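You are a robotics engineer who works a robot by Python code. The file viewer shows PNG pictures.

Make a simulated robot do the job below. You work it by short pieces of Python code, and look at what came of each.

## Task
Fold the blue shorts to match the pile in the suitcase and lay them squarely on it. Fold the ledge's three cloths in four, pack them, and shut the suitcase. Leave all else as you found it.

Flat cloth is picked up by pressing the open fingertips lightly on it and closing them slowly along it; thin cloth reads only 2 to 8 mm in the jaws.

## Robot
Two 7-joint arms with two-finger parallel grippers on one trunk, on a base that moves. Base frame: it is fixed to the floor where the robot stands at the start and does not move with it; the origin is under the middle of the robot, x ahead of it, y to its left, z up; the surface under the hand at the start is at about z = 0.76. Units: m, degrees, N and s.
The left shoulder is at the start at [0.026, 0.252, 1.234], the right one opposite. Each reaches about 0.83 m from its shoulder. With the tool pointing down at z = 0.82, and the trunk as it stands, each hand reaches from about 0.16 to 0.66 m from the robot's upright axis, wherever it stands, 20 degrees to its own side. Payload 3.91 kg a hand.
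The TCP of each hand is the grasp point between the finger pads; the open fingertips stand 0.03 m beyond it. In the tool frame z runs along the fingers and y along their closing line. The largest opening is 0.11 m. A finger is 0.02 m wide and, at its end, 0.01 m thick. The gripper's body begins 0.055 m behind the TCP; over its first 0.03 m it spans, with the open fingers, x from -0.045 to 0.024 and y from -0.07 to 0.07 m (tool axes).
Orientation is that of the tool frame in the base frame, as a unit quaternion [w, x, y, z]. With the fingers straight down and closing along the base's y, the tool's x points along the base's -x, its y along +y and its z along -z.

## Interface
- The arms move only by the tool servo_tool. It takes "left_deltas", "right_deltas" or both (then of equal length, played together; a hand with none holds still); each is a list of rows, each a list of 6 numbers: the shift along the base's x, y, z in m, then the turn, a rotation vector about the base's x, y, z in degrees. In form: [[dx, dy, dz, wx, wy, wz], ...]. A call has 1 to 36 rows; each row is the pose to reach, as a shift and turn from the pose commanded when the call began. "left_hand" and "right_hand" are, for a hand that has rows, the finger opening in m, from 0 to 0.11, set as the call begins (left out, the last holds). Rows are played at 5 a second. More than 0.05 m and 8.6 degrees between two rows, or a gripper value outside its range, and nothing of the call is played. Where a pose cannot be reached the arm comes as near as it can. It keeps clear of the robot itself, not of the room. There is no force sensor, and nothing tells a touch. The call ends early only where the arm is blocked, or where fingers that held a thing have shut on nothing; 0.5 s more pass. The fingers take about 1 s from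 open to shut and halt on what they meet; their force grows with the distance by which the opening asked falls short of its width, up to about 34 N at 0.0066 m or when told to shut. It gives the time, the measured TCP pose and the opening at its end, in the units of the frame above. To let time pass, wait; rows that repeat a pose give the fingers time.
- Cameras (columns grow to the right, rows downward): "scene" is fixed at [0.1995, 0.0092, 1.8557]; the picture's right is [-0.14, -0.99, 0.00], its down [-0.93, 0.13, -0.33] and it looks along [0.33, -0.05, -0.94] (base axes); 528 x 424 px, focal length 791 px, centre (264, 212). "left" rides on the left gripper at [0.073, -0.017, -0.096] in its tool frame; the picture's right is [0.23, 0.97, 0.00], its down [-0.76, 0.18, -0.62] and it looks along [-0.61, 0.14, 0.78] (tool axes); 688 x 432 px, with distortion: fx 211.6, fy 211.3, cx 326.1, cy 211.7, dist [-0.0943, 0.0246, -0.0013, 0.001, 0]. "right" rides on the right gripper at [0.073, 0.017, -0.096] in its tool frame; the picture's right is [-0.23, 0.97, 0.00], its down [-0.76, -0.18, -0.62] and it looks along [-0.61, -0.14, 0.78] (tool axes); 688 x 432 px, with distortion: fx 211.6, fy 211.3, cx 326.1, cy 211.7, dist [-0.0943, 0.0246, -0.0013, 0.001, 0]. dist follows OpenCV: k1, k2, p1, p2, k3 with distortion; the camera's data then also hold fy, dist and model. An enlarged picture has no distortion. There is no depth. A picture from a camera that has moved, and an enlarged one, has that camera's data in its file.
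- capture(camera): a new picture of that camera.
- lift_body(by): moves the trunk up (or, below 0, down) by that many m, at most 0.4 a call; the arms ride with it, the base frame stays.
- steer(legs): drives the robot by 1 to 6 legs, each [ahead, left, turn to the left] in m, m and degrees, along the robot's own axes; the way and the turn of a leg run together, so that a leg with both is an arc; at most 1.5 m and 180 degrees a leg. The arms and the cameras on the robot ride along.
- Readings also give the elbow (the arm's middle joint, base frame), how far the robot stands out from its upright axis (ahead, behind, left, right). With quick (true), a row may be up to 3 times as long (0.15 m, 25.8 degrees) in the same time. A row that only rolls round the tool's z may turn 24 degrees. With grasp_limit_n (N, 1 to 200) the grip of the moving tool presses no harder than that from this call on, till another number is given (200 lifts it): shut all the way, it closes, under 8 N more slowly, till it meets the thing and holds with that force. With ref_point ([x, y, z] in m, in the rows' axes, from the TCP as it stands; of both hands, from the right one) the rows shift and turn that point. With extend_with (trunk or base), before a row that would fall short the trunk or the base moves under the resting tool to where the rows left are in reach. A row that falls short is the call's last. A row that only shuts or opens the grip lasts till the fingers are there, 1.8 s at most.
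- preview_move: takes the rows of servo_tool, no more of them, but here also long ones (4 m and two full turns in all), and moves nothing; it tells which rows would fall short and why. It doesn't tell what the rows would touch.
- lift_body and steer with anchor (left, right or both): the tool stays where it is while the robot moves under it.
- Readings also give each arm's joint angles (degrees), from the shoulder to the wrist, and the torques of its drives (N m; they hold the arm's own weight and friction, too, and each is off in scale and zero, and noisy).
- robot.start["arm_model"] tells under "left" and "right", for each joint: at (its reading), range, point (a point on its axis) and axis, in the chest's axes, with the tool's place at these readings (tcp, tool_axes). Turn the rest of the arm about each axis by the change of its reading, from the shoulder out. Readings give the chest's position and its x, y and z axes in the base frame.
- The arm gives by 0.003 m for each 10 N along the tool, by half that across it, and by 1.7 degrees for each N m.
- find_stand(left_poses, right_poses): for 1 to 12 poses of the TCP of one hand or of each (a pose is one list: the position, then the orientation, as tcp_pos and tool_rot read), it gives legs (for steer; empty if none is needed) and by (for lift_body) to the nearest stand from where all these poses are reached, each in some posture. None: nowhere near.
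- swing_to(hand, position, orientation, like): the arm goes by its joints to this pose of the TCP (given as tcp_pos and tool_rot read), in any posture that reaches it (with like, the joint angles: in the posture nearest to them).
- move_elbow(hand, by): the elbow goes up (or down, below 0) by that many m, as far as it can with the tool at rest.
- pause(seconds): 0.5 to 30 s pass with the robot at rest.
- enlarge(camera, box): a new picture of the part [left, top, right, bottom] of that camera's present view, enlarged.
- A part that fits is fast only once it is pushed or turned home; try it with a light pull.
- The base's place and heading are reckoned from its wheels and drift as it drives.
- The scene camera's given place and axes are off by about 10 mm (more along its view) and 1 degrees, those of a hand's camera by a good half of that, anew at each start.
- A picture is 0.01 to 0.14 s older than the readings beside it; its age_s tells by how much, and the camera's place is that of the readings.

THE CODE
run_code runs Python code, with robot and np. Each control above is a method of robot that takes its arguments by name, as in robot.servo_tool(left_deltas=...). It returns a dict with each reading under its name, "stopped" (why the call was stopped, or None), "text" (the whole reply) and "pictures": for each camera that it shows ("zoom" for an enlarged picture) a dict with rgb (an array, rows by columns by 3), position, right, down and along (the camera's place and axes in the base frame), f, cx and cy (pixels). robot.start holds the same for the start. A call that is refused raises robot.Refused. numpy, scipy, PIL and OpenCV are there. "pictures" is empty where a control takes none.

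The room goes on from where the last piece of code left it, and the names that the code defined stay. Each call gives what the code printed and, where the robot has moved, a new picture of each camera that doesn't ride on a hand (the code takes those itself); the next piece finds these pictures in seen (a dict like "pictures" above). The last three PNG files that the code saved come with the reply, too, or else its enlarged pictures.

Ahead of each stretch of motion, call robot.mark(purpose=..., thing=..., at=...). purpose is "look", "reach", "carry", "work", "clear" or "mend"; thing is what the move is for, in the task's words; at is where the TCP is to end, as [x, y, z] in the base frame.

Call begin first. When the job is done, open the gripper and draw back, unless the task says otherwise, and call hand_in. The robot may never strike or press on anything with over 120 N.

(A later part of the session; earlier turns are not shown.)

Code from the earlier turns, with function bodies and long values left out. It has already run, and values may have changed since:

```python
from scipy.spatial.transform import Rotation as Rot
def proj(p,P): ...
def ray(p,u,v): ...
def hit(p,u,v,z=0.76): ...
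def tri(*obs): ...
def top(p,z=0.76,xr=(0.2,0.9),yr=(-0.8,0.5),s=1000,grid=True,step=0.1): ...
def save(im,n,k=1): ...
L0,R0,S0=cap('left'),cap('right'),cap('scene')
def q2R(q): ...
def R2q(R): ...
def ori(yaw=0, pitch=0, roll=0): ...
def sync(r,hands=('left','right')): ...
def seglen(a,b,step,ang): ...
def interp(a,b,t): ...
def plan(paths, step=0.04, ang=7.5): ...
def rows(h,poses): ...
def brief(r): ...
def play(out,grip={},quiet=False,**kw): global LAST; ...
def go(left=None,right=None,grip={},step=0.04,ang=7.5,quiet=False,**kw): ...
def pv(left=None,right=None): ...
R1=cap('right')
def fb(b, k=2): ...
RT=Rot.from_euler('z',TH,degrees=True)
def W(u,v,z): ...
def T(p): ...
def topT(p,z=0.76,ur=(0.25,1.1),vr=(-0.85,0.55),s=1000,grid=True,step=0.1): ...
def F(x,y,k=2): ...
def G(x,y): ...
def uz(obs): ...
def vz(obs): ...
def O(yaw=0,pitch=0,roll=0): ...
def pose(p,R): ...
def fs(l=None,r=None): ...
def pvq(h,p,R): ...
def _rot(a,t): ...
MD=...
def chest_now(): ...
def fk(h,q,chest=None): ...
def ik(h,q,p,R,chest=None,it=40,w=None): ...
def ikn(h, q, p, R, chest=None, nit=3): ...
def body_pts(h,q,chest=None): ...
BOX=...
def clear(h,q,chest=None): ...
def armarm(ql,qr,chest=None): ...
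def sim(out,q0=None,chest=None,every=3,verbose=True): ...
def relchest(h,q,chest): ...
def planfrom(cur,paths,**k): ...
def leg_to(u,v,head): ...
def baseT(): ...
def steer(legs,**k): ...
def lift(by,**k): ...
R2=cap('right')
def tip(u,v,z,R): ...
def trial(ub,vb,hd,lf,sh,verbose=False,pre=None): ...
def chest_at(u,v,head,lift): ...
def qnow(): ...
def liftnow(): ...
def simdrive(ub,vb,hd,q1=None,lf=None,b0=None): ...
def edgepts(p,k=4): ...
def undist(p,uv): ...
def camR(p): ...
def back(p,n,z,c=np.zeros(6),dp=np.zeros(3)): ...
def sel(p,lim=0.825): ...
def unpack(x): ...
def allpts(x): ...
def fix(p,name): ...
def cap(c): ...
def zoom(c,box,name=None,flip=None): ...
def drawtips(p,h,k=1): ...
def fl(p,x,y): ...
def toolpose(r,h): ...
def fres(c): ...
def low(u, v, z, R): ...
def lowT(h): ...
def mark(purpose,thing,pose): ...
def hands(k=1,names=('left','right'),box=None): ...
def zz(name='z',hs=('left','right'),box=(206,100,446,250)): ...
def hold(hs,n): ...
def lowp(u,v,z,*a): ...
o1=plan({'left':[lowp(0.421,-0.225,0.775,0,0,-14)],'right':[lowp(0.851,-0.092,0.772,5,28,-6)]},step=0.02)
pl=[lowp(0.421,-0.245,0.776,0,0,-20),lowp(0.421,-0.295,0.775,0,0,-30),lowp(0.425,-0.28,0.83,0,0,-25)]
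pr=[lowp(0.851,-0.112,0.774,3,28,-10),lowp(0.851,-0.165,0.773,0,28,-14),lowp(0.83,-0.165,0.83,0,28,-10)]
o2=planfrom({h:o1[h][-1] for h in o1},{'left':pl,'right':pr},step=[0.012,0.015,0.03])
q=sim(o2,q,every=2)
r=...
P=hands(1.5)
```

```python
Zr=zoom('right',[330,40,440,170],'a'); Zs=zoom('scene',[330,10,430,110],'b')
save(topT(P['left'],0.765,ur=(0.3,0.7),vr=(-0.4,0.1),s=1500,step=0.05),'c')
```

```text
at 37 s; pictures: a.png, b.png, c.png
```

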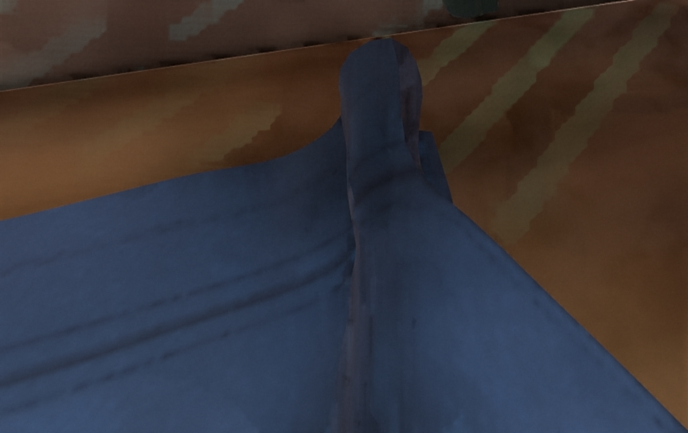

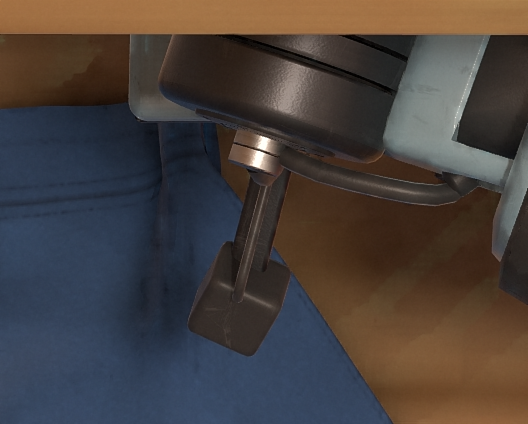

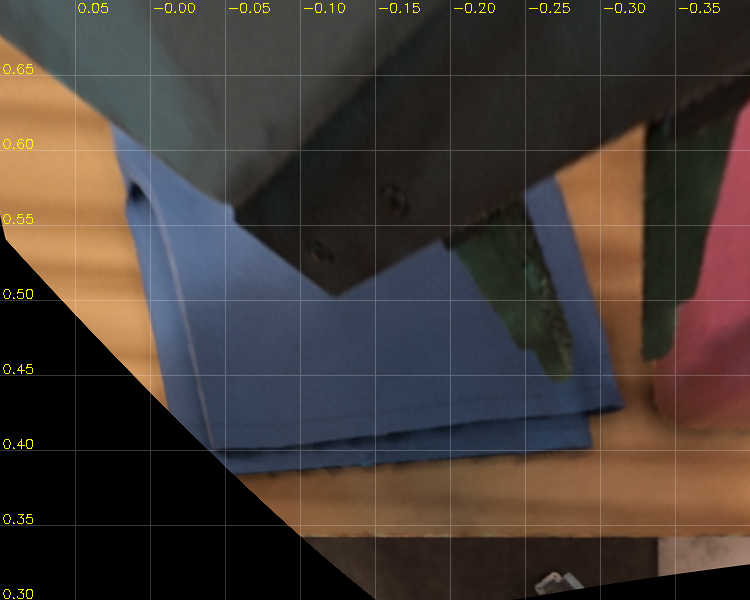

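```python
def OT(yaw,pitch,fwd=0):  # as O, then leaned ahead about the table's cross axis
    return Rot.from_rotvec(RT.apply([0,-np.radians(fwd),0]))*O(yaw,pitch)
def tp(u,v,z,R): return tip(u,v,z,R)
def inrobot(pose_,b_from,b_to):
    # a pose given for base b_from, as it lies when the base stands at b_to (riding along)
    Rz=Rot.from_euler('z',b_to[2]-b_from[2],degrees=True)
    return (Rz.apply(pose_[0]-W(b_from[0],b_from[1],0))+W(b_to[0],b_to[1],0),Rz*pose_[1])
def simlift(q,b,l0,l1):
    cur={};q2={}
    for h in q:
        p,R=relchest(h,q[h],chest_at(*b,l0)); qq=q[h]; w=(9,);we=0
        for l in np.linspace(l0,l1,7):
            qq,e=ik(h,qq,p+[0,0,l-l0],R,chest_at(*b,l)); w=min(w,clear(h,qq,chest_at(*b,l))[0]);we=max(we,e)
        cur[h]=(p+[0,0,l1-l0],R);q2[h]=qq; print(' lift',h,T(cur[h][0]),w,np.round(qq),round(we,3))
    return q2,cur
b0=baseT(); b1=(0.04,-0.12,2); b2=(0.08,-0.33,-12)
A=5.7
GL=(0.619,-0.022); GR=(0.637,-0.21)
RLg=OT(90+A,-8); RRg=OT(-90+A,-14)
preL=inrobot(tp(0.56,0.03,0.88,OT(45,-4)),b1,b0); preR=inrobot(tp(0.57,-0.2,0.90,OT(-50,-5)),b1,b0)
o=plan({'left':[tp(0.40,-0.12,0.88,O(35,0,-10)),preL],'right':[tp(0.66,-0.12,0.87,O(-3,15)),preR]},ang=8.3)
q=sim(o,every=4)
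ch,cur=simdrive(*b1,q1=q,lf=-0.18)
o2=planfrom(cur,{'left':[low(*GL,0.80,RLg),low(*GL,0.765,RLg),tp(0.555,-0.03,0.86,OT(92,-8,5))],'right':[low(*GR,0.80,RRg),low(*GR,0.765,RRg),tp(0.56,-0.218,0.86,OT(-88,-14,5))]},ang=8.3)
q=sim(o2,q,ch,every=4)
q,cur=simlift(q,b1,-0.18,0)
o3=planfrom(cur,{'left':[tp(0.53,-0.06,1.18,OT(100,-8,30))],'right':[tp(0.52,-0.249,1.18,OT(-80,-14,30))]})
q=sim(o3,q,chest_at(*b1,0),every=4)
ch,cur=simdrive(*b2,q1=q,lf=0,b0=b1)
o4=planfrom(cur,{'left':[tp(0.58,-0.422,1.18,OT(90,-8,32)),tp(0.755,-0.422,1.05,OT(90,-8,35)),tp(0.545,-0.422,0.82,OT(90,-8,15))],'right':[tp(0.58,-0.611,1.18,OT(-90,-14,32)),tp(0.755,-0.611,1.05,OT(-90,-14,35)),tp(0.545,-0.611,0.82,OT(-90,-14,15))]})
q=sim(o4,q,ch,every=3)
```

```text
0 | l tcp[ 0.42 -0.24  0.87] el[0.23 0.08 1.01] j[117  -6 -85  94  95 -76  64] e=0.000 (0.065, 'caseL', 'body') | r tcp[ 0.79 -0.15  0.87] el[ 0.6  -0.41  1.04] j[ 122   37  -89   70 -118   92 -103] e=0.000 (0.018, 'ledge', 'motor') 0.115
 4 | l tcp[ 0.4  -0.12  0.91] el[0.18 0.14 1.07] j[127   9 -85 104  95 -85  89] e=0.000 (0.182, 'caseF', 'body') | r tcp[ 0.65 -0.12  0.9 ] el[ 0.6  -0.42  1.04] j[ 122   38  -82   92 -106   99  -84] e=0.000 (0.026, 'ledge', 'wrist') 0.083
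 8 | l tcp[0.37 0.02 0.91] el[0.1  0.2  1.07] j[128  25 -86 104  98 -89 101] e=0.000 (0.201, 'table', 'body') | r tcp[ 0.57 -0.09  0.92] el[ 0.59 -0.39  1.05] j[123  32 -79  93 -93 102 -70] e=0.000 (0.052, 'ledge', 'fore') 0.054
11 | l tcp[0.35 0.11 0.91] el[0.06 0.22 1.07] j[129  33 -88  97  99 -93 107] e=0.000 (0.205, 'table', 'body') | r tcp[ 0.5  -0.06  0.93] el[ 0.59 -0.36  1.05] j[122  26 -76  93 -86 101 -60] e=0.000 (0.053, 'ledge', 'elbow') 0.067
worst {'left': (0.065, 'caseL', 'body', 0), 'right': (-0.001, 'ledge', 'motor', 2)} arms (0.048, 'body', 'cam', 7) ikerr 0.0
drive {'left': (0.047, 'ledge', 'wrist', 1.0), 'right': (0.024, 'ledge', 'wrist', 0.7)} {'left': array([0.5611, 0.0351, 0.9094]), 'right': array([ 0.5714, -0.1984,  0.9294])}
 0 | l tcp[0.57 0.03 0.9 ] el[0.41 0.29 1.07] j[128  32 -89  95  98 -91 114] e=0.000 (0.044, 'ledge', 'motor') | r tcp[ 0.58 -0.2   0.92] el[ 0.45 -0.48  1.04] j[121  27 -76  92 -87  99 -58] e=0.000 (0.026, 'ledge', 'wrist') 0.056
 4 | l tcp[ 0.6  -0.01  0.85] el[0.42 0.26 1.05] j[124  25 -91  87  95 -84 140] e=0.000 (0.038, 'ledge', 'motor') | r tcp[ 0.62 -0.2   0.86] el[ 0.44 -0.49  1.01] j[115  27 -77  85 -90  90 -47] e=0.000 (0.02, 'ledge', 'motor') 0.027
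 8 | l tcp[ 0.6  -0.03  0.82] el[0.42 0.25 1.03] j[121  24 -93  88  90 -78 156] e=0.000 (0.07, 'ledge', 'motor') | r tcp[ 0.62 -0.21  0.82] el[ 0.43 -0.5   0.98] j[110  31 -78  88 -94  83 -37] e=0.000 (-0.001, 'caseF', 'elbow') 0.027
11 | l tcp[ 0.55 -0.03  0.89] el[0.41 0.28 1.07] j[128  30 -90 103  92 -82 164] e=0.000 (0.071, 'wallL2', 'elbow') | r tcp[ 0.56 -0.23  0.89] el[ 0.41 -0.54  1.01] j[115  39 -74 108 -93  87 -22] e=0.000 (0.027, 'caseF', 'elbow') 0.041
worst {'left': (0.035, 'ledge', 'motor', 3), 'right': (-0.008, 'caseF', 'elbow', 7)} arms (0.022, 'cam', 'cam', 6) ikerr 0.0
 lift left [ 0.5523 -0.0258  1.0696] (0.047, 'ledge', 'body') [111.  25. -97.  90.  96. -77. 154.] 0.0
 lift right [ 0.5577 -0.2253  1.069 ] (0.027, 'caseF', 'elbow') [100.  35. -81.  95. -90.  82. -31.] 0.0
 0 | l tcp[ 0.54 -0.03  1.1 ] el[0.36 0.27 1.29] j[115  27 -96  97  92 -76 162] e=0.000 (0.072, 'ledge', 'body') | r tcp[ 0.54 -0.23  1.1 ] el[ 0.36 -0.54  1.24] j[103  38 -80 103 -92  83 -29] e=0.000 (0.066, 'ledge', 'body') 0.041
 3 | l tcp[ 0.51 -0.06  1.21] el[0.38 0.22 1.19] j[  92   17  -53  111   58 -112  170] e=0.000 (0.138, 'wallL2', 'elbow') | r tcp[ 0.51 -0.26  1.21] el[ 0.33 -0.58  1.28] j[113  46 -75 119 -97  85 -28] e=0.000 (0.116, 'wallR', 'elbow') 0.048
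worst {'left': (0.072, 'ledge', 'body', 0), 'right': (0.066, 'ledge', 'body', 0)} arms (0.041, 'cam', 'cam', 0) ikerr 0.0
drive {'left': (0.111, 'ledge', 'elbow', 1.0), 'right': (-0.066, 'wallR', 'elbow', 0.7)} {'left': array([ 0.5559, -0.3826,  1.2054]), 'right': array([ 0.4997, -0.575 ,  1.2058])}
 0 | l tcp[ 0.56 -0.4   1.21] el[ 0.49 -0.11  1.2 ] j[  94   13  -56  107   55 -113  171] e=0.000 (0.112, 'ledge', 'elbow') | r tcp[ 0.53 -0.6   1.21] el[ 0.25 -0.85  1.27] j[110  48 -75 112 -96  80 -38] e=0.000 (-0.066, 'wallR', 'upper') 0.041
 3 | l tcp[ 0.62 -0.42  1.16] el[ 0.49 -0.12  1.18] j[  92   11  -60   95   45 -105  164] e=0.000 (0.096, 'ledge', 'body') | r tcp[ 0.62 -0.62  1.16] el[ 0.28 -0.83  1.24] j[104  42 -76  94 -99  70 -53] e=0.000 (-0.066, 'wallR', 'upper') 0.042
 6 | l tcp[ 0.71 -0.42  1.1 ] el[ 0.48 -0.12  1.16] j[ 88  11 -62  78  39 -89 154] e=0.000 (0.042, 'ledge', 'body') | r tcp[ 0.71 -0.62  1.1 ] el[ 0.32 -0.78  1.21] j[  99   30  -78   71 -100   60  -65] e=0.000 (-0.066, 'wallR', 'elbow') 0.042
 9 | l tcp[ 0.69 -0.42  1.02] el[ 0.47 -0.12  1.12] j[ 81  11 -64  79  38 -86 157] e=0.000 (0.039, 'ledge', 'body') | r tcp[ 0.69 -0.62  1.02] el[ 0.31 -0.79  1.18] j[  93   31  -81   73 -102   58  -64] e=0.000 (-0.066, 'wallR', 'elbow') 0.042
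12 | l tcp[ 0.61 -0.42  0.93] el[ 0.44 -0.11  1.05] j[ 68  12 -63  88  34 -90 161] e=0.000 (0.057, 'caseL', 'body') | r tcp[ 0.61 -0.62  0.93] el[ 0.28 -0.82  1.15] j[  85   38  -85   86 -105   57  -57] e=0.000 (-0.066, 'wallR', 'upper') 0.042
15 | l tcp[ 0.54 -0.42  0.85] el[ 0.38 -0.1   0.99] j[ 53  10 -60  91  27 -90 161] e=0.000 (0.016, 'caseL', 'body') | r tcp[ 0.54 -0.62  0.85] el[ 0.25 -0.83  1.12] j[  78   43  -89   92 -108   54  -53] e=0.000 (-0.066, 'wallR', 'upper') 0.042
worst {'left': (0.016, 'caseL', 'body', 15), 'right': (-0.066, 'wallR', 'elbow', 5)} arms (0.041, 'cam', 'cam', 0) ikerr 0.0044
at 37 s; pictures: none, as the robot has not moved
```

```python
R1c,R2c,R0c=fix(R1,'right'),fix(R2,'right'),fix(R0,'right')
print('wall/table',T(hit(R1c,*F(1335,790),0.755)),'wall/floor',T(hit(P['left'],*F(556,620,1.5),0)),T(hit(R0c,*G(335,20),0)))
for nm,a,b in [('pile near-right',(1091,686),(1008,755)),('waist right',(878,581),(799,621)),('hem right',(976,584),(904,628)),('liner BL',(731,500),(630,537)),('liner TL',(709,378),(597,405)),('floor BR',(933,553),(869,588)),('rim FR',(1347,682),(1270,779)),('rim BL',(733,560),(626,603)),('ledge BR',(662,368),(543,394))]:
    X,e=tri((R1c,*F(*a)),(R2c,*F(*b))); print(nm,T(X),round(e[0],4))
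print('pile left',T(hit(R2c,*F(672,672),0.8)),T(hit(R2c,*F(738,860),0.8)),'near',T(hit(R2c,*F(880,852),0.8)))
def elbow_to(h,q,p,R,chest,dz):
    # swivel the elbow by dz in height with the tool at rest
    q=np.array(q,float); z0=fk(h,q,chest)[2][3][2]; rg=MD[h]['rg']; prev=None
    for _ in range(200):
        tp_,tR,pts,ax=fk(h,q,chest); err=z0+dz-pts[3][2]
        if abs(err)<0.002: break
        J=np.vstack([np.cross(ax,tp_-pts).T,0.25*ax.T]); n=np.linalg.svd(J)[2][-1]
        g=(fk(h,q+n*0.5,chest)[2][3][2]-pts[3][2]); 
        if abs(g)<2e-5: break
        n=n*np.sign(g*err)
        if prev is not None and n@prev<0: break
        q2,e=ik(h,q+n*1.5,p,R,chest); prev=n
        if e>1e-3 or (q2<rg[:,0]+3).any() or (q2>rg[:,1]-3).any(): break
        q=q2
    return q
```

```text
wall/table [ 0.3971 -0.7469  0.755 ] wall/floor [ 0.2559 -0.7527  0.    ] [ 0.1872 -0.7425  0.    ]
pile near-right [ 0.5318 -0.643   0.7885] 0.0012
waist right [ 0.7841 -0.555   0.7963] 0.0003
hem right [ 0.7004 -0.6653  0.7985] 0.0001
liner BL [ 0.8697 -0.3687  0.9618] 0.0011
liner TL [ 0.8951 -0.3701  1.1295] 0.0
floor BR [ 0.804  -0.695   0.7732] 0.0004
rim FR [ 0.4175 -0.7147  0.8937] 0.0001
rim BL [ 0.8187 -0.3414  0.907 ] 0.0004
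ledge BR [ 0.9078 -0.3154  1.1523] 0.0006
pile left [ 0.7893 -0.371   0.8   ] [ 0.5787 -0.3656  0.8   ] near [ 0.5294 -0.4758  0.8   ]
at 37 s; pictures: none, as the robot has not moved
```

```python
BOX['wallR']=([-2,-1.5,0],[2,-0.747,3]); BOX['ledge']=([0.668,-0.32,1.125],[0.93,0.49,1.155])
BOX['caseF']=([0.408,-0.72,0.7],[0.425,-0.33,0.908]);BOX['caseL']=([0.408,-0.346,0.7],[0.825,-0.33,0.908]);BOX['caseR']=([0.408,-0.72,0.7],[0.825,-0.70,0.908]);BOX['lid']=([0.83,-0.72,0.7],[0.93,-0.33,1.33])
def carry(b1,b2,dzl,dzr,tl=(30,55,45,15),verbose=True):
    ch=chest_at(*b1,0)
    RLg=OT(90+A,0); RRg=OT(90+A,5)
    pL=low(*GL,0.80,RLg); pR=low(*GR,0.80,RRg)
    ql,e1=ik('left',[70,15,-45,60,50,-90,130],*pL,ch,it=200); qr,e2=ik('right',[70,15,-45,60,-120,90,130],*pR,ch,it=200)
    ql=elbow_to('left',ql,*pL,ch,dzl-fk('left',ql,ch)[2][3][2]); qr=elbow_to('right',qr,*pR,ch,dzr-fk('right',qr,ch)[2][3][2])
    q={'left':ql,'right':qr}; q0=dict(q); print(e1,e2,np.round(ql),np.round(qr))
    o=planfrom({'left':pL,'right':pR},{'left':[low(*GL,0.765,RLg),tp(0.57,-0.03,0.86,OT(93,0,10)),tp(0.57,-0.05,1.0,OT(90,0,tl[0])),tp(0.59,-0.12,1.17,OT(90,0,tl[1]))],
       'right':[low(*GR,0.765,RRg),tp(0.58,-0.225,0.86,OT(93,5,10)),tp(0.57,-0.245,1.0,OT(90,5,tl[0])),tp(0.59,-0.315,1.17,OT(90,5,tl[1]))]})
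    q=sim(o,q,ch,every=4,verbose=verbose)
    ch,cur=simdrive(*b2,q1=q,lf=0,b0=b1)
    o4=planfrom(cur,{'left':[tp(0.62,-0.41,1.17,OT(90,0,tl[1])),tp(0.765,-0.41,1.04,OT(90,0,tl[2])),tp(0.555,-0.41,0.815,OT(90,0,tl[3]))],'right':[tp(0.62,-0.605,1.17,OT(90,5,tl[1])),tp(0.765,-0.605,1.04,OT(90,5,tl[2])),tp(0.555,-0.605,0.815,OT(90,5,tl[3]))]})
    q=sim(o4,q,ch,every=3,verbose=verbose); return q0
GL=(0.618,-0.016); GR=(0.637,-0.21)
q0=carry((0.08,-0.12,0),(0.09,-0.33,-5),1.05,1.01)
```

```text
1.6345476169233966e-05 1.2030912035240001e-05 [ 67.  13. -64.  65.  51. -88. 140.] [  57.   -2.  -30.   57. -156.   95.  111.]
 0 | l tcp[ 0.62 -0.02  0.8 ] el[0.38 0.17 1.04] j[ 66  11 -65  59  50 -83 138] e=0.000 (0.074, 'ledge', 'motor') | r tcp[ 0.64 -0.2   0.8 ] el[ 0.36 -0.35  1.01] j[  58   -1  -35   50 -153   88  111] e=0.000 (0.018, 'caseL', 'cam') 0.054
 4 | l tcp[ 0.56 -0.04  0.92] el[0.37 0.23 1.05] j[ 67  22 -65 100  44 -97 156] e=0.000 (0.104, 'ledge', 'wrist') | r tcp[ 0.57 -0.23  0.92] el[ 0.32 -0.44  0.98] j[  49   16  -39  102 -150  104  131] e=0.000 (0.052, 'caseF', 'elbow') 0.065
 8 | l tcp[ 0.56 -0.06  1.06] el[0.4  0.22 1.1 ] j[  76   19  -64  116   35 -108  162] e=0.000 (0.093, 'ledge', 'body') | r tcp[ 0.56 -0.26  1.06] el[ 0.34 -0.51  1.04] j[  59   27  -42  124 -148  107  144] e=0.000 (0.078, 'caseF', 'elbow') 0.064
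12 | l tcp[ 0.57 -0.12  1.19] el[0.43 0.16 1.16] j[  89    9  -65  114   24 -113  163] e=0.000 (0.154, 'ledge', 'body') | r tcp[ 0.57 -0.32  1.19] el[ 0.35 -0.57  1.1 ] j[  70   39  -37  133 -145  102  144] e=0.000 (0.115, 'wallR', 'elbow') 0.064
worst {'left': (0.068, 'ledge', 'motor', 1), 'right': (0.011, 'caseL', 'cam', 1)} arms (0.054, 'cam', 'body', 0) ikerr 0.0002
drive {'left': (0.136, 'ledge', 'elbow', 1.0), 'right': (-0.066, 'wallR', 'elbow', 0.8)} {'left': array([ 0.5736, -0.3723,  1.1872]), 'right': array([ 0.5564, -0.5692,  1.1871])}
 0 | l tcp[ 0.58 -0.39  1.19] el[ 0.47 -0.11  1.16] j[  90    5  -66  108   22 -113  164] e=0.000 (0.136, 'ledge', 'elbow') | r tcp[ 0.58 -0.59  1.19] el[ 0.3  -0.81  1.1 ] j[  69   41  -34  129 -142   95  138] e=0.000 (-0.066, 'wallR', 'upper') 0.064
 3 | l tcp[ 0.65 -0.41  1.14] el[ 0.46 -0.13  1.14] j[  86    2  -65   91   18 -102  159] e=0.000 (0.083, 'ledge', 'body') | r tcp[ 0.65 -0.61  1.14] el[ 0.31 -0.8   1.09] j[  67   39  -37  111 -141   82  127] e=0.000 (-0.066, 'wallR', 'upper') 0.064
 6 | l tcp[ 0.74 -0.41  1.06] el[ 0.45 -0.15  1.14] j[ 85  -2 -65  64  21 -82 152] e=0.000 (0.046, 'ledge', 'body') | r tcp[ 0.74 -0.61  1.06] el[ 0.35 -0.75  1.09] j[  71   29  -42   84 -142   71  117] e=0.000 (-0.066, 'wallR', 'elbow') 0.064
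 9 | l tcp[ 0.67 -0.41  0.98] el[ 0.44 -0.13  1.09] j[ 75   0 -66  75  24 -90 156] e=0.000 (0.062, 'ledge', 'body') | r tcp[ 0.67 -0.61  0.98] el[ 0.31 -0.77  1.05] j[  61   34  -43   94 -139   78  122] e=0.000 (-0.066, 'wallR', 'elbow') 0.064
12 | l tcp[ 0.6  -0.41  0.9 ] el[ 0.41 -0.13  1.04] j[ 66   1 -67  80  26 -93 159] e=0.000 (0.042, 'caseL', 'body') | r tcp[ 0.6  -0.61  0.9 ] el[ 0.27 -0.79  1.03] j[  52   38  -45  100 -137   80  125] e=0.000 (-0.066, 'wallR', 'elbow') 0.064
14 | l tcp[ 0.55 -0.41  0.84] el[ 0.38 -0.13  1.  ] j[ 58   1 -66  80  27 -93 159] e=0.000 (0.021, 'caseL', 'body') | r tcp[ 0.55 -0.61  0.84] el[ 0.24 -0.79  1.02] j[  46   40  -46  101 -136   81  127] e=0.000 (-0.066, 'wallR', 'upper') 0.064
worst {'left': (0.021, 'caseL', 'body', 14), 'right': (-0.066, 'wallR', 'elbow', 4)} arms (0.064, 'cam', 'body', 0) ikerr 0.0001
at 37 s; pictures: none, as the robot has not moved
```

```python
def carry(b1,b2,q0,tl=(40,68,45,15),verbose=True,dz=-0.2,vl=-0.10,ul=0.60):
    ch=chest_at(*b1,0)
    RLg=OT(90+A,0); RRg=OT(90+A,9)
    pL=low(*GL,0.80,RLg); pR=low(*GR,0.80,RRg)
    q={'left':ik('left',q0['left'],*pL,ch)[0],'right':ik('right',q0['right'],*pR,ch)[0]}
    o=planfrom({'left':pL,'right':pR},{'left':[low(*GL,0.765,RLg),tp(0.58,-0.03,0.86,OT(93,0,15)),tp(0.59,-0.05,1.0,OT(90,0,tl[0])),tp(ul,vl,1.17,OT(90,0,tl[1]))],
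       'right':[low(*GR,0.765,RRg),tp(0.59,-0.225,0.86,OT(93,7,15)),tp(0.59,-0.245,1.0,OT(90,5,tl[0])),tp(ul,vl-0.195,1.17,OT(90,5,tl[1]))]})
    q=sim(o,q,ch,every=6,verbose=verbose)
    q['right']=elbow_to('right',q['right'],*o['right'][-1],ch,dz); print('after elbow',np.round(q['right']),T(fk('right',q['right'],ch)[2][3]))
    ch,cur=simdrive(*b2,q1=q,lf=0,b0=b1)
    o4=planfrom(cur,{'left':[tp(0.62,-0.41,1.17,OT(90,0,tl[1])),tp(0.765,-0.41,1.04,OT(90,0,tl[2])),tp(0.555,-0.41,0.815,OT(90,0,tl[3]))],'right':[tp(0.62,-0.605,1.17,OT(90,5,tl[1])),tp(0.765,-0.605,1.04,OT(90,5,tl[2])),tp(0.555,-0.605,0.815,OT(90,5,tl[3]))]})
    q=sim(o4,q,ch,every=3,verbose=verbose)
carry((0.08,-0.12,0),(0.08,-0.26,-12),q0)
carry((0.08,-0.12,0),(0.08,-0.22,-10),q0,verbose=False)
carry((0.08,-0.12,0),(0.09,-0.22,-16),q0,verbose=False)
```

```text
0 | l tcp[ 0.62 -0.02  0.8 ] el[0.38 0.17 1.04] j[ 66  11 -65  59  50 -83 138] e=0.000 (0.074, 'ledge', 'motor') | r tcp[ 0.64 -0.2   0.8 ] el[ 0.35 -0.35  1.01] j[  57   -1  -31   51 -152   88  108] e=0.000 (0.009, 'caseL', 'cam') 0.062
 6 | l tcp[ 0.57 -0.05  0.99] el[0.37 0.24 1.06] j[ 69  23 -65 112  29 -99 160] e=0.000 (0.085, 'ledge', 'body') | r tcp[ 0.57 -0.24  0.99] el[ 0.32 -0.49  1.  ] j[  52   24  -44  117 -155   98  140] e=0.000 (0.063, 'caseF', 'elbow') 0.065
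12 | l tcp[ 0.57 -0.1   1.18] el[0.42 0.18 1.12] j[  82   13  -67  121    6 -109  159] e=0.000 (0.152, 'ledge', 'body') | r tcp[ 0.57 -0.3   1.18] el[ 0.34 -0.59  1.12] j[  73   44  -51  136 -160   90  153] e=0.000 (0.095, 'wallR', 'elbow') 0.064
worst {'left': (0.071, 'ledge', 'motor', 1), 'right': (0.003, 'caseL', 'cam', 1)} arms (0.062, 'cam', 'body', 0) ikerr 0.0002
after elbow [  70.   42.  -48.  136. -161.   91.  150.] [ 0.337  -0.5779  1.1034]
drive {'left': (0.127, 'ledge', 'elbow', 1.0), 'right': (-0.066, 'wallR', 'elbow', 1.0)} {'left': array([ 0.5656, -0.3428,  1.1812]), 'right': array([ 0.5246, -0.5361,  1.1812])}
 0 | l tcp[ 0.57 -0.37  1.18] el[ 0.47 -0.07  1.12] j[  83    8  -67  114    3 -110  159] e=0.000 (0.13, 'ledge', 'elbow') | r tcp[ 0.55 -0.56  1.18] el[ 0.22 -0.78  1.11] j[  69   47  -46  131 -155   80  146] e=0.000 (-0.066, 'wallR', 'elbow') 0.063
 3 | l tcp[ 0.62 -0.41  1.16] el[ 0.45 -0.13  1.12] j[  81   -3  -64   92   -2 -106  158] e=0.000 (0.117, 'ledge', 'body') | r tcp[ 0.62 -0.61  1.16] el[ 0.22 -0.78  1.12] j[  72   48  -47  111 -140   60  129] e=0.000 (-0.066, 'wallR', 'elbow') 0.064
 6 | l tcp[ 0.71 -0.41  1.09] el[ 0.45 -0.14  1.12] j[ 81  -5 -58  67   8 -89 153] e=0.000 (0.047, 'ledge', 'body') | r tcp[ 0.71 -0.61  1.09] el[ 0.29 -0.73  1.13] j[  79   33  -54   81 -131   60  115] e=0.000 (-0.046, 'wallR', 'elbow') 0.064
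 9 | l tcp[ 0.69 -0.41  1.01] el[ 0.44 -0.14  1.1 ] j[ 76  -7 -56  63  13 -89 152] e=0.000 (0.05, 'ledge', 'body') | r tcp[ 0.69 -0.61  1.01] el[ 0.29 -0.72  1.11] j[  77   32  -57   76 -127   64  113] e=0.000 (-0.037, 'wallR', 'elbow') 0.064
12 | l tcp[ 0.62 -0.41  0.93] el[ 0.41 -0.13  1.04] j[ 66  -6 -57  70  16 -94 155] e=0.000 (0.059, 'caseL', 'body') | r tcp[ 0.62 -0.61  0.93] el[ 0.25 -0.74  1.08] j[  69   37  -59   85 -125   69  117] e=0.000 (-0.058, 'wallR', 'elbow') 0.064
15 | l tcp[ 0.55 -0.41  0.84] el[ 0.38 -0.13  1.  ] j[ 56  -6 -58  71  19 -94 158] e=0.000 (0.021, 'caseL', 'body') | r tcp[ 0.55 -0.61  0.84] el[ 0.22 -0.75  1.06] j[  61   41  -62   88 -124   71  119] e=0.000 (-0.066, 'wallR', 'elbow') 0.064
worst {'left': (0.021, 'caseL', 'body', 15), 'right': (-0.066, 'wallR', 'elbow', 0)} arms (0.063, 'cam', 'body', 0) ikerr 0.0002
worst {'left': (0.071, 'ledge', 'motor', 1), 'right': (0.003, 'caseL', 'cam', 1)} arms (0.062, 'cam', 'body', 0) ikerr 0.0002
after elbow [  70.   42.  -48.  136. -161.   91.  150.] [ 0.337  -0.5779  1.1034]
drive {'left': (0.135, 'ledge', 'elbow', 1.0), 'right': (-0.035, 'wallR', 'elbow', 1.0)} {'left': array([ 0.5682, -0.2858,  1.1812]), 'right': array([ 0.534 , -0.4804,  1.1812])}
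worst {'left': (0.021, 'caseL', 'body', 16), 'right': (-0.066, 'wallR', 'elbow', 1)} arms (0.063, 'cam', 'body', 1) ikerr 0.0002
worst {'left': (0.071, 'ledge', 'motor', 1), 'right': (0.003, 'caseL', 'cam', 1)} arms (0.062, 'cam', 'body', 0) ikerr 0.0002
after elbow [  70.   42.  -48.  136. -161.   91.  150.] [ 0.337  -0.5779  1.1034]
drive {'left': (0.103, 'ledge', 'elbow', 1.0), 'right': (-0.05, 'wallR', 'elbow', 1.0)} {'left': array([ 0.5686, -0.3364,  1.1812]), 'right': array([ 0.5143, -0.5264,  1.1812])}
worst {'left': (0.021, 'caseL', 'body', 15), 'right': (-0.066, 'wallR', 'elbow', 0)} arms (0.063, 'cam', 'body', 0) ikerr 0.0002
at 37 s; pictures: none, as the robot has not moved
```

```python
def carry(b1,b2,tl=(40,68,45,15),verbose=True,dz=-0.2,vl=-0.10,ul=0.60,zr=1.0,dzl=0):
    ch=chest_at(*b1,0)
    RLg=OT(90+A,0); RRg=OT(90+A,-7)
    pL=low(*GL,0.80,RLg); pR=low(*GR,0.80,RRg)
    ql=ik('left',q0['left'],*pL,ch)[0]; qr=ik('right',[57,-2,-30,57,24,-95,-70],*pR,ch,it=100)[0]
    qr=elbow_to('right',qr,*pR,ch,zr-fk('right',qr,ch)[2][3][2]); q={'left':ql,'right':qr}; qs=dict(q)
    o=planfrom({'left':pL,'right':pR},{'left':[low(*GL,0.765,RLg),tp(0.58,-0.03,0.86,OT(93,0,15)),tp(0.59,-0.05,1.0,OT(90,0,tl[0])),tp(ul,vl,1.17,OT(90,0,tl[1]))],
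       'right':[low(*GR,0.765,RRg),tp(0.59,-0.225,0.86,OT(93,-6,15)),tp(0.59,-0.245,1.0,OT(90,-5,tl[0])),tp(ul,vl-0.195,1.17,OT(90,-5,tl[1]))]})
    q=sim(o,q,ch,every=6,verbose=verbose)
    q['right']=elbow_to('right',q['right'],*o['right'][-1],ch,dz); print('after elbow',np.round(q['right']),T(fk('right',q['right'],ch)[2][3]))
    ch,cur=simdrive(*b2,q1=q,lf=0,b0=b1)
    o4=planfrom(cur,{'left':[tp(0.62,-0.41,1.17,OT(90,0,tl[1])),tp(0.765,-0.41,1.04,OT(90,0,tl[2])),tp(0.555,-0.41,0.815,OT(90,0,tl[3]))],'right':[tp(0.62,-0.605,1.17,OT(90,-5,tl[1])),tp(0.765,-0.605,1.04,OT(90,-5,tl[2])),tp(0.555,-0.605,0.815,OT(90,-5,tl[3]))]})
    q=sim(o4,q,ch,every=3,verbose=verbose); return qs
qs=carry((0.08,-0.12,0),(0.08,-0.27,-8))
carry((0.08,-0.12,0),(0.08,-0.27,-8),verbose=False,dz=0);
```

```text
0 | l tcp[ 0.62 -0.02  0.8 ] el[0.38 0.17 1.04] j[ 66  11 -65  59  50 -83 138] e=0.000 (0.074, 'ledge', 'motor') | r tcp[ 0.64 -0.22  0.8 ] el[ 0.35 -0.3   1.01] j[ 55 -12 -16  48  -5 -92 -76] e=0.000 (0.025, 'caseL', 'cam') 0.051
 6 | l tcp[ 0.57 -0.05  0.99] el[0.37 0.24 1.06] j[ 69  23 -65 112  29 -99 160] e=0.000 (0.085, 'ledge', 'body') | r tcp[ 0.57 -0.24  0.99] el[ 0.26 -0.31  0.94] j[  36   -9  -21  114  -18 -107  -76] e=0.000 (0.082, 'ledge', 'body') 0.045
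12 | l tcp[ 0.57 -0.1   1.18] el[0.42 0.18 1.12] j[  82   13  -67  121    6 -109  159] e=0.000 (0.152, 'ledge', 'body') | r tcp[ 0.57 -0.29  1.18] el[ 0.3  -0.32  0.96] j[ 44  -7 -17 134 -21 -99 -83] e=0.000 (0.057, 'caseF', 'elbow') 0.045
worst {'left': (0.071, 'ledge', 'motor', 1), 'right': (0.025, 'caseL', 'cam', 0)} arms (0.043, 'cam', 'neck', 3) ikerr 0.0001
after elbow [ 43. -10. -16. 134. -22. -98. -86.] [ 0.2937 -0.3086  0.963 ]
drive {'left': (0.144, 'ledge', 'elbow', 1.0), 'right': (0.063, 'caseF', 'elbow', 0.0)} {'left': array([ 0.5702, -0.3187,  1.1812]), 'right': array([ 0.5435, -0.5093,  1.1811])}
 0 | l tcp[ 0.58 -0.35  1.18] el[ 0.46 -0.06  1.13] j[  83    7  -67  113    3 -110  159] e=0.000 (0.145, 'ledge', 'elbow') | r tcp[ 0.56 -0.54  1.18] el[ 0.27 -0.51  0.97] j[ 45  -7  -9 132 -13 -96 -89] e=0.000 (0.082, 'caseF', 'elbow') 0.045
 3 | l tcp[ 0.62 -0.41  1.16] el[ 0.44 -0.13  1.12] j[  82   -5  -65   90   -1 -104  158] e=0.000 (0.117, 'ledge', 'body') | r tcp[ 0.62 -0.6   1.16] el[ 0.29 -0.55  0.98] j[ 50  -1   2 117   2 -90 -96] e=0.000 (0.054, 'wallR', 'cam') 0.045
 6 | l tcp[ 0.71 -0.41  1.09] el[ 0.44 -0.14  1.13] j[ 82  -9 -59  64   9 -87 152] e=0.000 (0.047, 'ledge', 'body') | r tcp[ 0.71 -0.6   1.09] el[ 0.33 -0.55  1.02] j[ 59  -1   0  88   0 -83 -96] e=0.000 (0.054, 'wallR', 'cam') 0.045
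 9 | l tcp[ 0.69 -0.41  1.01] el[ 0.43 -0.15  1.11] j[ 78 -10 -59  59  16 -86 152] e=0.000 (0.05, 'ledge', 'body') | r tcp[ 0.69 -0.6   1.01] el[ 0.31 -0.55  1.  ] j[ 55  -1   0  84  -1 -88 -96] e=0.000 (0.054, 'wallR', 'cam') 0.045
12 | l tcp[ 0.62 -0.41  0.93] el[ 0.4  -0.14  1.05] j[ 68  -8 -60  67  18 -91 155] e=0.000 (0.059, 'caseL', 'body') | r tcp[ 0.62 -0.6   0.93] el[ 0.26 -0.55  0.96] j[ 44   0   0  92  -1 -95 -97] e=0.000 (0.054, 'wallR', 'cam') 0.045
15 | l tcp[ 0.55 -0.41  0.84] el[ 0.37 -0.13  1.01] j[ 58  -8 -62  68  21 -92 157] e=0.000 (0.021, 'caseL', 'body') | r tcp[ 0.55 -0.6   0.84] el[ 0.21 -0.55  0.93] j[ 33   1  -1  95  -2 -99 -98] e=0.000 (0.023, 'caseR', 'cam') 0.045
worst {'left': (0.021, 'caseL', 'body', 15), 'right': (0.023, 'caseR', 'cam', 15)} arms (0.045, 'cam', 'body', 0) ikerr 0.0001
worst {'left': (0.071, 'ledge', 'motor', 1), 'right': (0.025, 'caseL', 'cam', 0)} arms (0.043, 'cam', 'neck', 3) ikerr 0.0001
after elbow [ 44.  -7. -17. 134. -21. -99. -83.] [ 0.2985 -0.3231  0.9633]
drive {'left': (0.144, 'ledge', 'elbow', 1.0), 'right': (0.057, 'caseF', 'elbow', 0.0)} {'left': array([ 0.5702, -0.3187,  1.1812]), 'right': array([ 0.5435, -0.5092,  1.1812])}
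worst {'left': (0.021, 'caseL', 'body', 15), 'right': (0.023, 'caseR', 'cam', 15)} arms (0.045, 'cam', 'body', 0) ikerr 0.0001
at 37 s; pictures: none, as the robot has not moved
```

```python
b0=baseT(); b1=(0.08,-0.12,0); b2=(0.08,-0.27,-8)
preL=inrobot(tp(0.55,0.10,0.87,OT(70,0)),b1,b0); preR=inrobot(tp(0.57,-0.19,0.87,OT(90+A,-5,5)),b1,b0)
o=plan({'left':[tp(0.38,-0.06,0.86,O(50,0,-10)),preL],'right':[tp(0.68,-0.12,0.83,O(0,22)),tp(0.55,-0.09,0.87,O(5,10))]},ang=8.3)
q=sim(o,every=4)
for l in np.linspace(-0.18,0,7):
    for h in q: q[h],e=ik(h,q[h],*o[h][-1],chest_at(*b0,l))
ch=chest_at(*b0,0); print({h:(np.round(q[h]),clear(h,q[h],ch)[0]) for h in q})
qb=ik('right',qs['right'],*preR,ch,it=100)[0]; qb=elbow_to('right',qb,*preR,ch,1.01-fk('right',qb,ch)[2][3][2]); print(np.round(qb))
for t in np.linspace(0,1,11):
    qq=q['right']+(qb-q['right'])*t; p,R,pts,_=fk('right',qq,ch); print(round(t,1),T(p),T(pts[3]),clear('right',qq,ch)[0],armarm(q['left'],qq,ch))
q['right']=qb
ch,cur=simdrive(*b1,q1=q,lf=0)
RLg=OT(90+A,0); RRg=OT(90+A,-7)
o2=planfrom(cur,{'left':[low(*GL,0.80,RLg),low(*GL,0.765,RLg)],'right':[low(*GR,0.80,RRg),low(*GR,0.765,RRg)]}); q=sim(o2,q,ch)
```

```text
0 | l tcp[ 0.42 -0.24  0.86] el[0.22 0.08 1.01] j[117  -5 -85  95  94 -75  64] e=0.000 (0.068, 'caseF', 'body') | r tcp[ 0.8  -0.15  0.86] el[ 0.6  -0.41  1.04] j[ 121   36  -90   68 -119   89 -104] e=0.000 (0.025, 'ledge', 'motor') 0.116
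 4 | l tcp[ 0.39 -0.12  0.88] el[0.16 0.16 1.04] j[123  12 -86 107  92 -80  90] e=0.000 (0.164, 'table', 'body') | r tcp[ 0.71 -0.13  0.86] el[ 0.6  -0.43  1.03] j[ 120   39  -87   87 -116   93  -91] e=0.000 (0.033, 'ledge', 'motor') 0.144
 8 | l tcp[ 0.34 -0.01  0.89] el[0.09 0.21 1.06] j[127  27 -87 114  93 -85 111] e=0.000 (0.185, 'table', 'body') | r tcp[ 0.64 -0.11  0.87] el[ 0.6  -0.42  1.03] j[ 120   38  -85   97 -111   96  -83] e=0.000 (0.065, 'caseF', 'upper') 0.129
12 | l tcp[0.28 0.09 0.9 ] el[-0.    0.24  1.07] j[129  43 -89 117  95 -90 129] e=0.000 (0.193, 'wallL', 'elbow') | r tcp[ 0.58 -0.1   0.89] el[ 0.6  -0.4   1.04] j[ 121   34  -82  101 -104  100  -78] e=0.000 (0.066, 'ledge', 'fore') 0.162
14 | l tcp[0.25 0.14 0.9 ] el[-0.04  0.24  1.07] j[130  51 -90 116  96 -93 135] e=0.000 (0.188, 'wallL', 'elbow') | r tcp[ 0.54 -0.09  0.9 ] el[ 0.59 -0.39  1.04] j[ 121   32  -80  102 -100  101  -75] e=0.000 (0.065, 'ledge', 'elbow') 0.179
worst {'left': (0.068, 'caseF', 'body', 0), 'right': (0.022, 'ledge', 'motor', 2)} arms (0.116, 'body', 'upper', 0) ikerr 0.0
{'left': (array([  97.,   41., -106.,   98.,   82.,  -71.,  129.]), (0.203, 'table', 'body')), 'right': (array([  91.,   26.,  -96.,   83., -111.,   78.,  -83.]), (0.085, 'ledge', 'elbow'))}
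[  40.  -22.  -11.   87.  -22. -113.  -86.]
0.0 [ 0.5448 -0.0905  0.8996] [ 0.5354 -0.3924  1.1592] (0.085, 'ledge', 'elbow') (0.179, 'cam', 'cam')
0.1 [0.4421 0.0067 0.9239] [ 0.5194 -0.371   1.1344] (0.091, 'ledge', 'elbow') (0.095, 'cam', 'cam')
0.2 [0.3605 0.0818 0.9959] [ 0.5002 -0.3524  1.1095] (0.106, 'ledge', 'elbow') (0.076, 'cam', 'body')
0.3 [0.3254 0.1286 1.0934] [ 0.4779 -0.3367  1.0853] (0.111, 'caseL', 'elbow') (0.041, 'cam', 'body')
0.4 [0.3456 0.147  1.1832] [ 0.453  -0.3239  1.0622] (0.088, 'caseL', 'elbow') (0.038, 'wrist', 'body')
0.5 [0.4096 0.141  1.2332] [ 0.4256 -0.3139  1.0408] (0.068, 'caseF', 'elbow') (0.066, 'motor', 'body')
0.6 [0.489  0.1166 1.2251] [ 0.3963 -0.3064  1.0216] (0.051, 'caseF', 'elbow') (0.112, 'motor', 'body')
0.7 [0.5495 0.0797 1.1614] [ 0.3653 -0.3014  1.0048] (0.044, 'caseF', 'elbow') (0.128, 'wrist', 'wrist')
0.8 [0.5652 0.0353 1.0645] [ 0.333  -0.2984  0.9909] (0.05, 'caseF', 'elbow') (0.135, 'cam', 'wrist')
0.9 [ 0.5284 -0.0128  0.9673] [ 0.2998 -0.2973  0.9801] (0.068, 'caseF', 'elbow') (0.136, 'cam', 'wrist')
1.0 [ 0.4519 -0.0617  0.8998] [ 0.266  -0.2977  0.9727] (0.093, 'caseF', 'elbow') (0.136, 'cam', 'neck')
drive {'left': (0.03, 'wallL2', 'elbow', 1.0), 'right': (0.073, 'ledge', 'wrist', 1.0)} {'left': array([0.55, 0.1 , 0.9 ]), 'right': array([ 0.5671, -0.1874,  0.8998])}
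 0 | l tcp[0.57 0.07 0.88] el[0.39 0.3  1.18] j[  95   35 -106   91   82  -70  135] e=0.000 (0.055, 'wallL2', 'elbow') | r tcp[ 0.58 -0.19  0.88] el[ 0.29 -0.26  0.98] j[  44  -18  -12   80  -17 -111  -83] e=0.000 (0.059, 'ledge', 'wrist') 0.113
 3 | l tcp[ 0.62 -0.02  0.83] el[0.42 0.19 1.14] j[  88   15 -104   65   83  -68  149] e=0.000 (0.044, 'ledge', 'motor') | r tcp[ 0.64 -0.22  0.83] el[ 0.34 -0.29  1.01] j[ 55 -13 -14  55  -7 -99 -78] e=0.000 (0.035, 'caseL', 'cam') 0.051
 4 | l tcp[ 0.62 -0.02  0.8 ] el[0.42 0.18 1.12] j[  85   13 -104   59   83  -65  146] e=0.000 (0.074, 'ledge', 'motor') | r tcp[ 0.64 -0.22  0.8 ] el[ 0.34 -0.29  1.01] j[ 55 -12 -15  48  -6 -92 -77] e=0.000 (0.025, 'caseL', 'cam') 0.051
worst {'left': (0.043, 'ledge', 'motor', 2), 'right': (0.025, 'caseL', 'cam', 4)} arms (0.051, 'cam', 'body', 3) ikerr 0.0001
at 37 s; pictures: none, as the robot has not moved
```

```python
mark('reach','blue shorts',low(*GL,0.765,RLg))
r=play(o,grip={'left':0.056,'right':0.056})
if not r['stopped']:
    S5=cap('scene')
    r=lift(0.18,anchor='both')
P=hands(1)
```

```text
t=40.6 stop=None base=[-0.0045, -0.3351, 33.4] trunk=[-0.307, 0.208] chest=[0.0517, -0.3022, 1.0562]
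  left: tcp=[0.2671, 0.1068, 0.8992] q=[-0.001, 0.785, -0.619, 0.0] w=0.0561 elbow=[-0.009, 0.244, 1.074] j=[130.3, 50.5, -90.6, 115.8, 96.0, -92.4, 135.5] tq=[11.46, -1.17, 5.7, -0.26, 0.11, 0.1, -0.07]
  right: tcp=[0.5273, -0.1642, 0.8992] q=[0.087, 0.027, 0.996, -0.003] w=0.0555 elbow=[0.5361, -0.464, 1.037] j=[120.7, 31.6, -79.7, 101.9, -100.0, 102.0, -75.3] tq=[13.92, -1.99, 6.45, -0.02, -0.28, 0.08, 0.13]
t=44.0 stop=None base=[-0.0045, -0.3351, 33.4] trunk=[-0.487, 0.028] chest=[0.006, -0.3321, 1.2355]
  left: tcp=[0.2663, 0.107, 0.8984] q=[-0.001, 0.785, -0.62, -0.001] w=0.0561 elbow=[-0.007, 0.2031, 1.1959] j=[98.9, 42.1, -107.0, 98.7, 82.3, -70.3, 128.7] tq=[13.37, 0.22, 5.52, 0.92, 0.07, 0.02, -0.11]
  right: tcp=[0.5273, -0.1646, 0.8984] q=[0.085, 0.025, 0.996, -0.003] w=0.0555 elbow=[0.479, -0.4629, 1.1551] j=[90.9, 25.7, -94.9, 83.2, -111.0, 79.3, -82.5] tq=[15.09, -1.45, 6.34, 1.15, -0.39, 0.06, 0.13]
[[0.8088, 0.5327, -0.2489], [-0.55, 0.8351, 0.0], [0.2079, 0.1369, 0.9685]] [0.58, 0.28, 0.53, 0.44]
at 44 s; pictures: scene, hands.png
```

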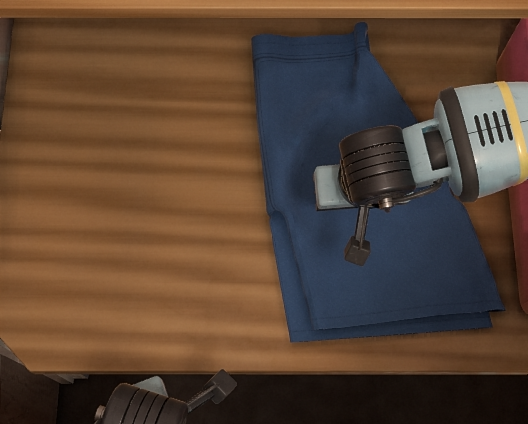

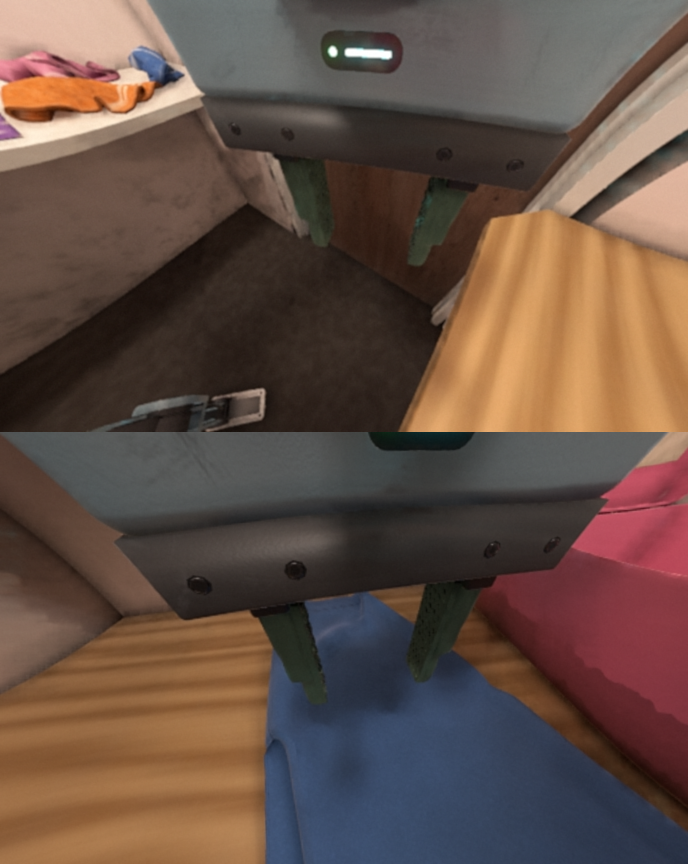

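```python
Lb=P['left']
zoom('left',[480,270,688,410],'a')
zoom('scene',[230,10,528,360],'b')
print(T(hit(Lb,*F(247,206,1),0)),T(hit(Lb,*F(5,372,1),0)),T(hit(Lb,*F(265,400,1),0.1)))
S6=cap('scene'); save(topT(S6,0.762,ur=(0.33,0.93),vr=(-0.38,0.12),s=1500,step=0.05),'c')
```

```text
[-0.8536  0.4106  0.    ] [-0.8808 -0.6699  0.    ] [ 0.0533 -0.1549  0.1   ]
at 44 s; pictures: a.png, b.png, c.png
```

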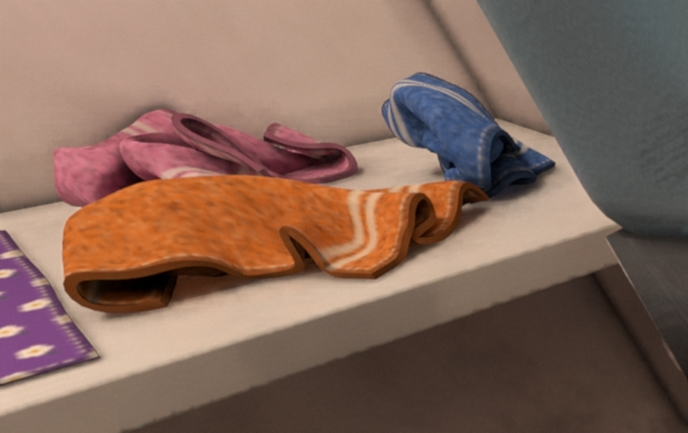

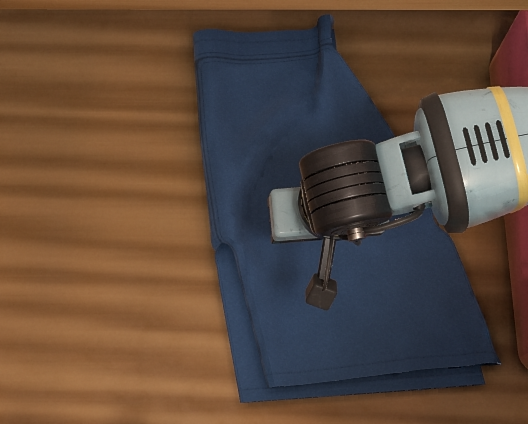

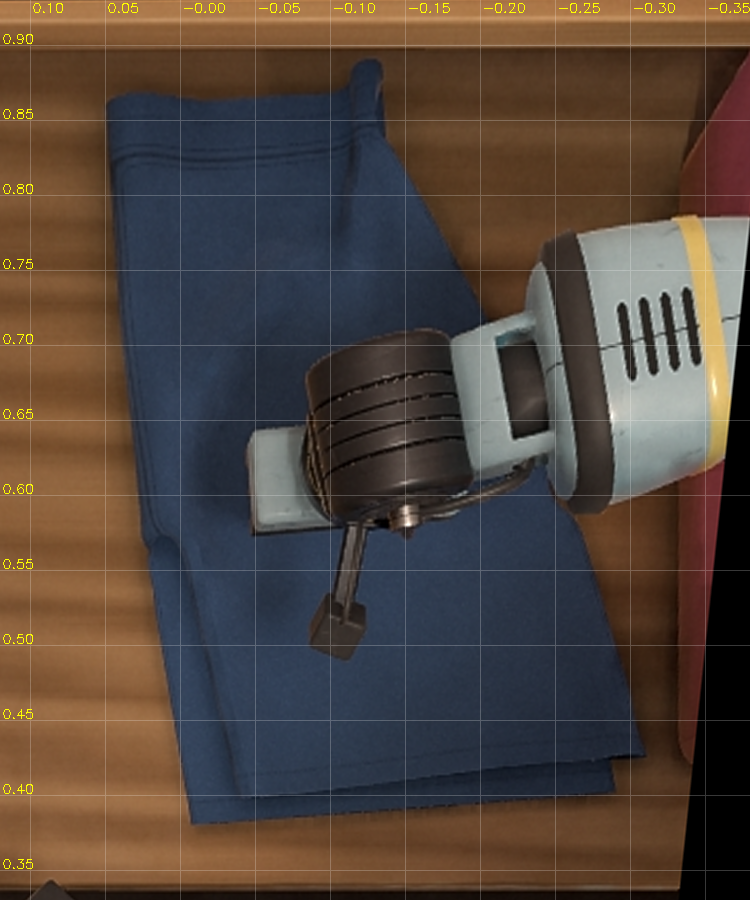

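```python
r=robot.move_elbow(hand='left',by=-0.13); sync(r); print(r['stopped'],T(r['left_elbow']),r['left_joint angles'])
preR=inrobot(tp(0.56,-0.19,0.89,OT(90+A,-5,10)),b1,baseT())
qb=ik('right',qs['right'],*preR,it=100)[0]; qb=elbow_to('right',qb,*preR,chest_now(),1.01-fk('right',qb)[2][3][2]); print(np.round(qb),T(fk('right',qb)[2][3]))
qb=elbow_to('right',ik('right',[55,5,-45,90,20,-100,-55],*preR,it=100)[0],*preR,chest_now(),0); print(np.round(qb),T(fk('right',qb)[2][3]),clear('right',qb)[:2])
```

```text
None [-0.0578  0.1626  1.0731] [65.3, 39.1, -61.2, 98.0, 61.6, -95.7, 120.0]
[  37.  -22.  -14.   95.  -24. -113.  -85.] [ 0.2551 -0.3095  0.9638]
[  60.   12.  -56.   95.   34. -109.  -38.] [ 0.4491 -0.3731  1.0177] [(0.046, 'caseF', 'elbow'), (0.047, 'caseL', 'elbow')]
at 46 s; pictures: scene
```

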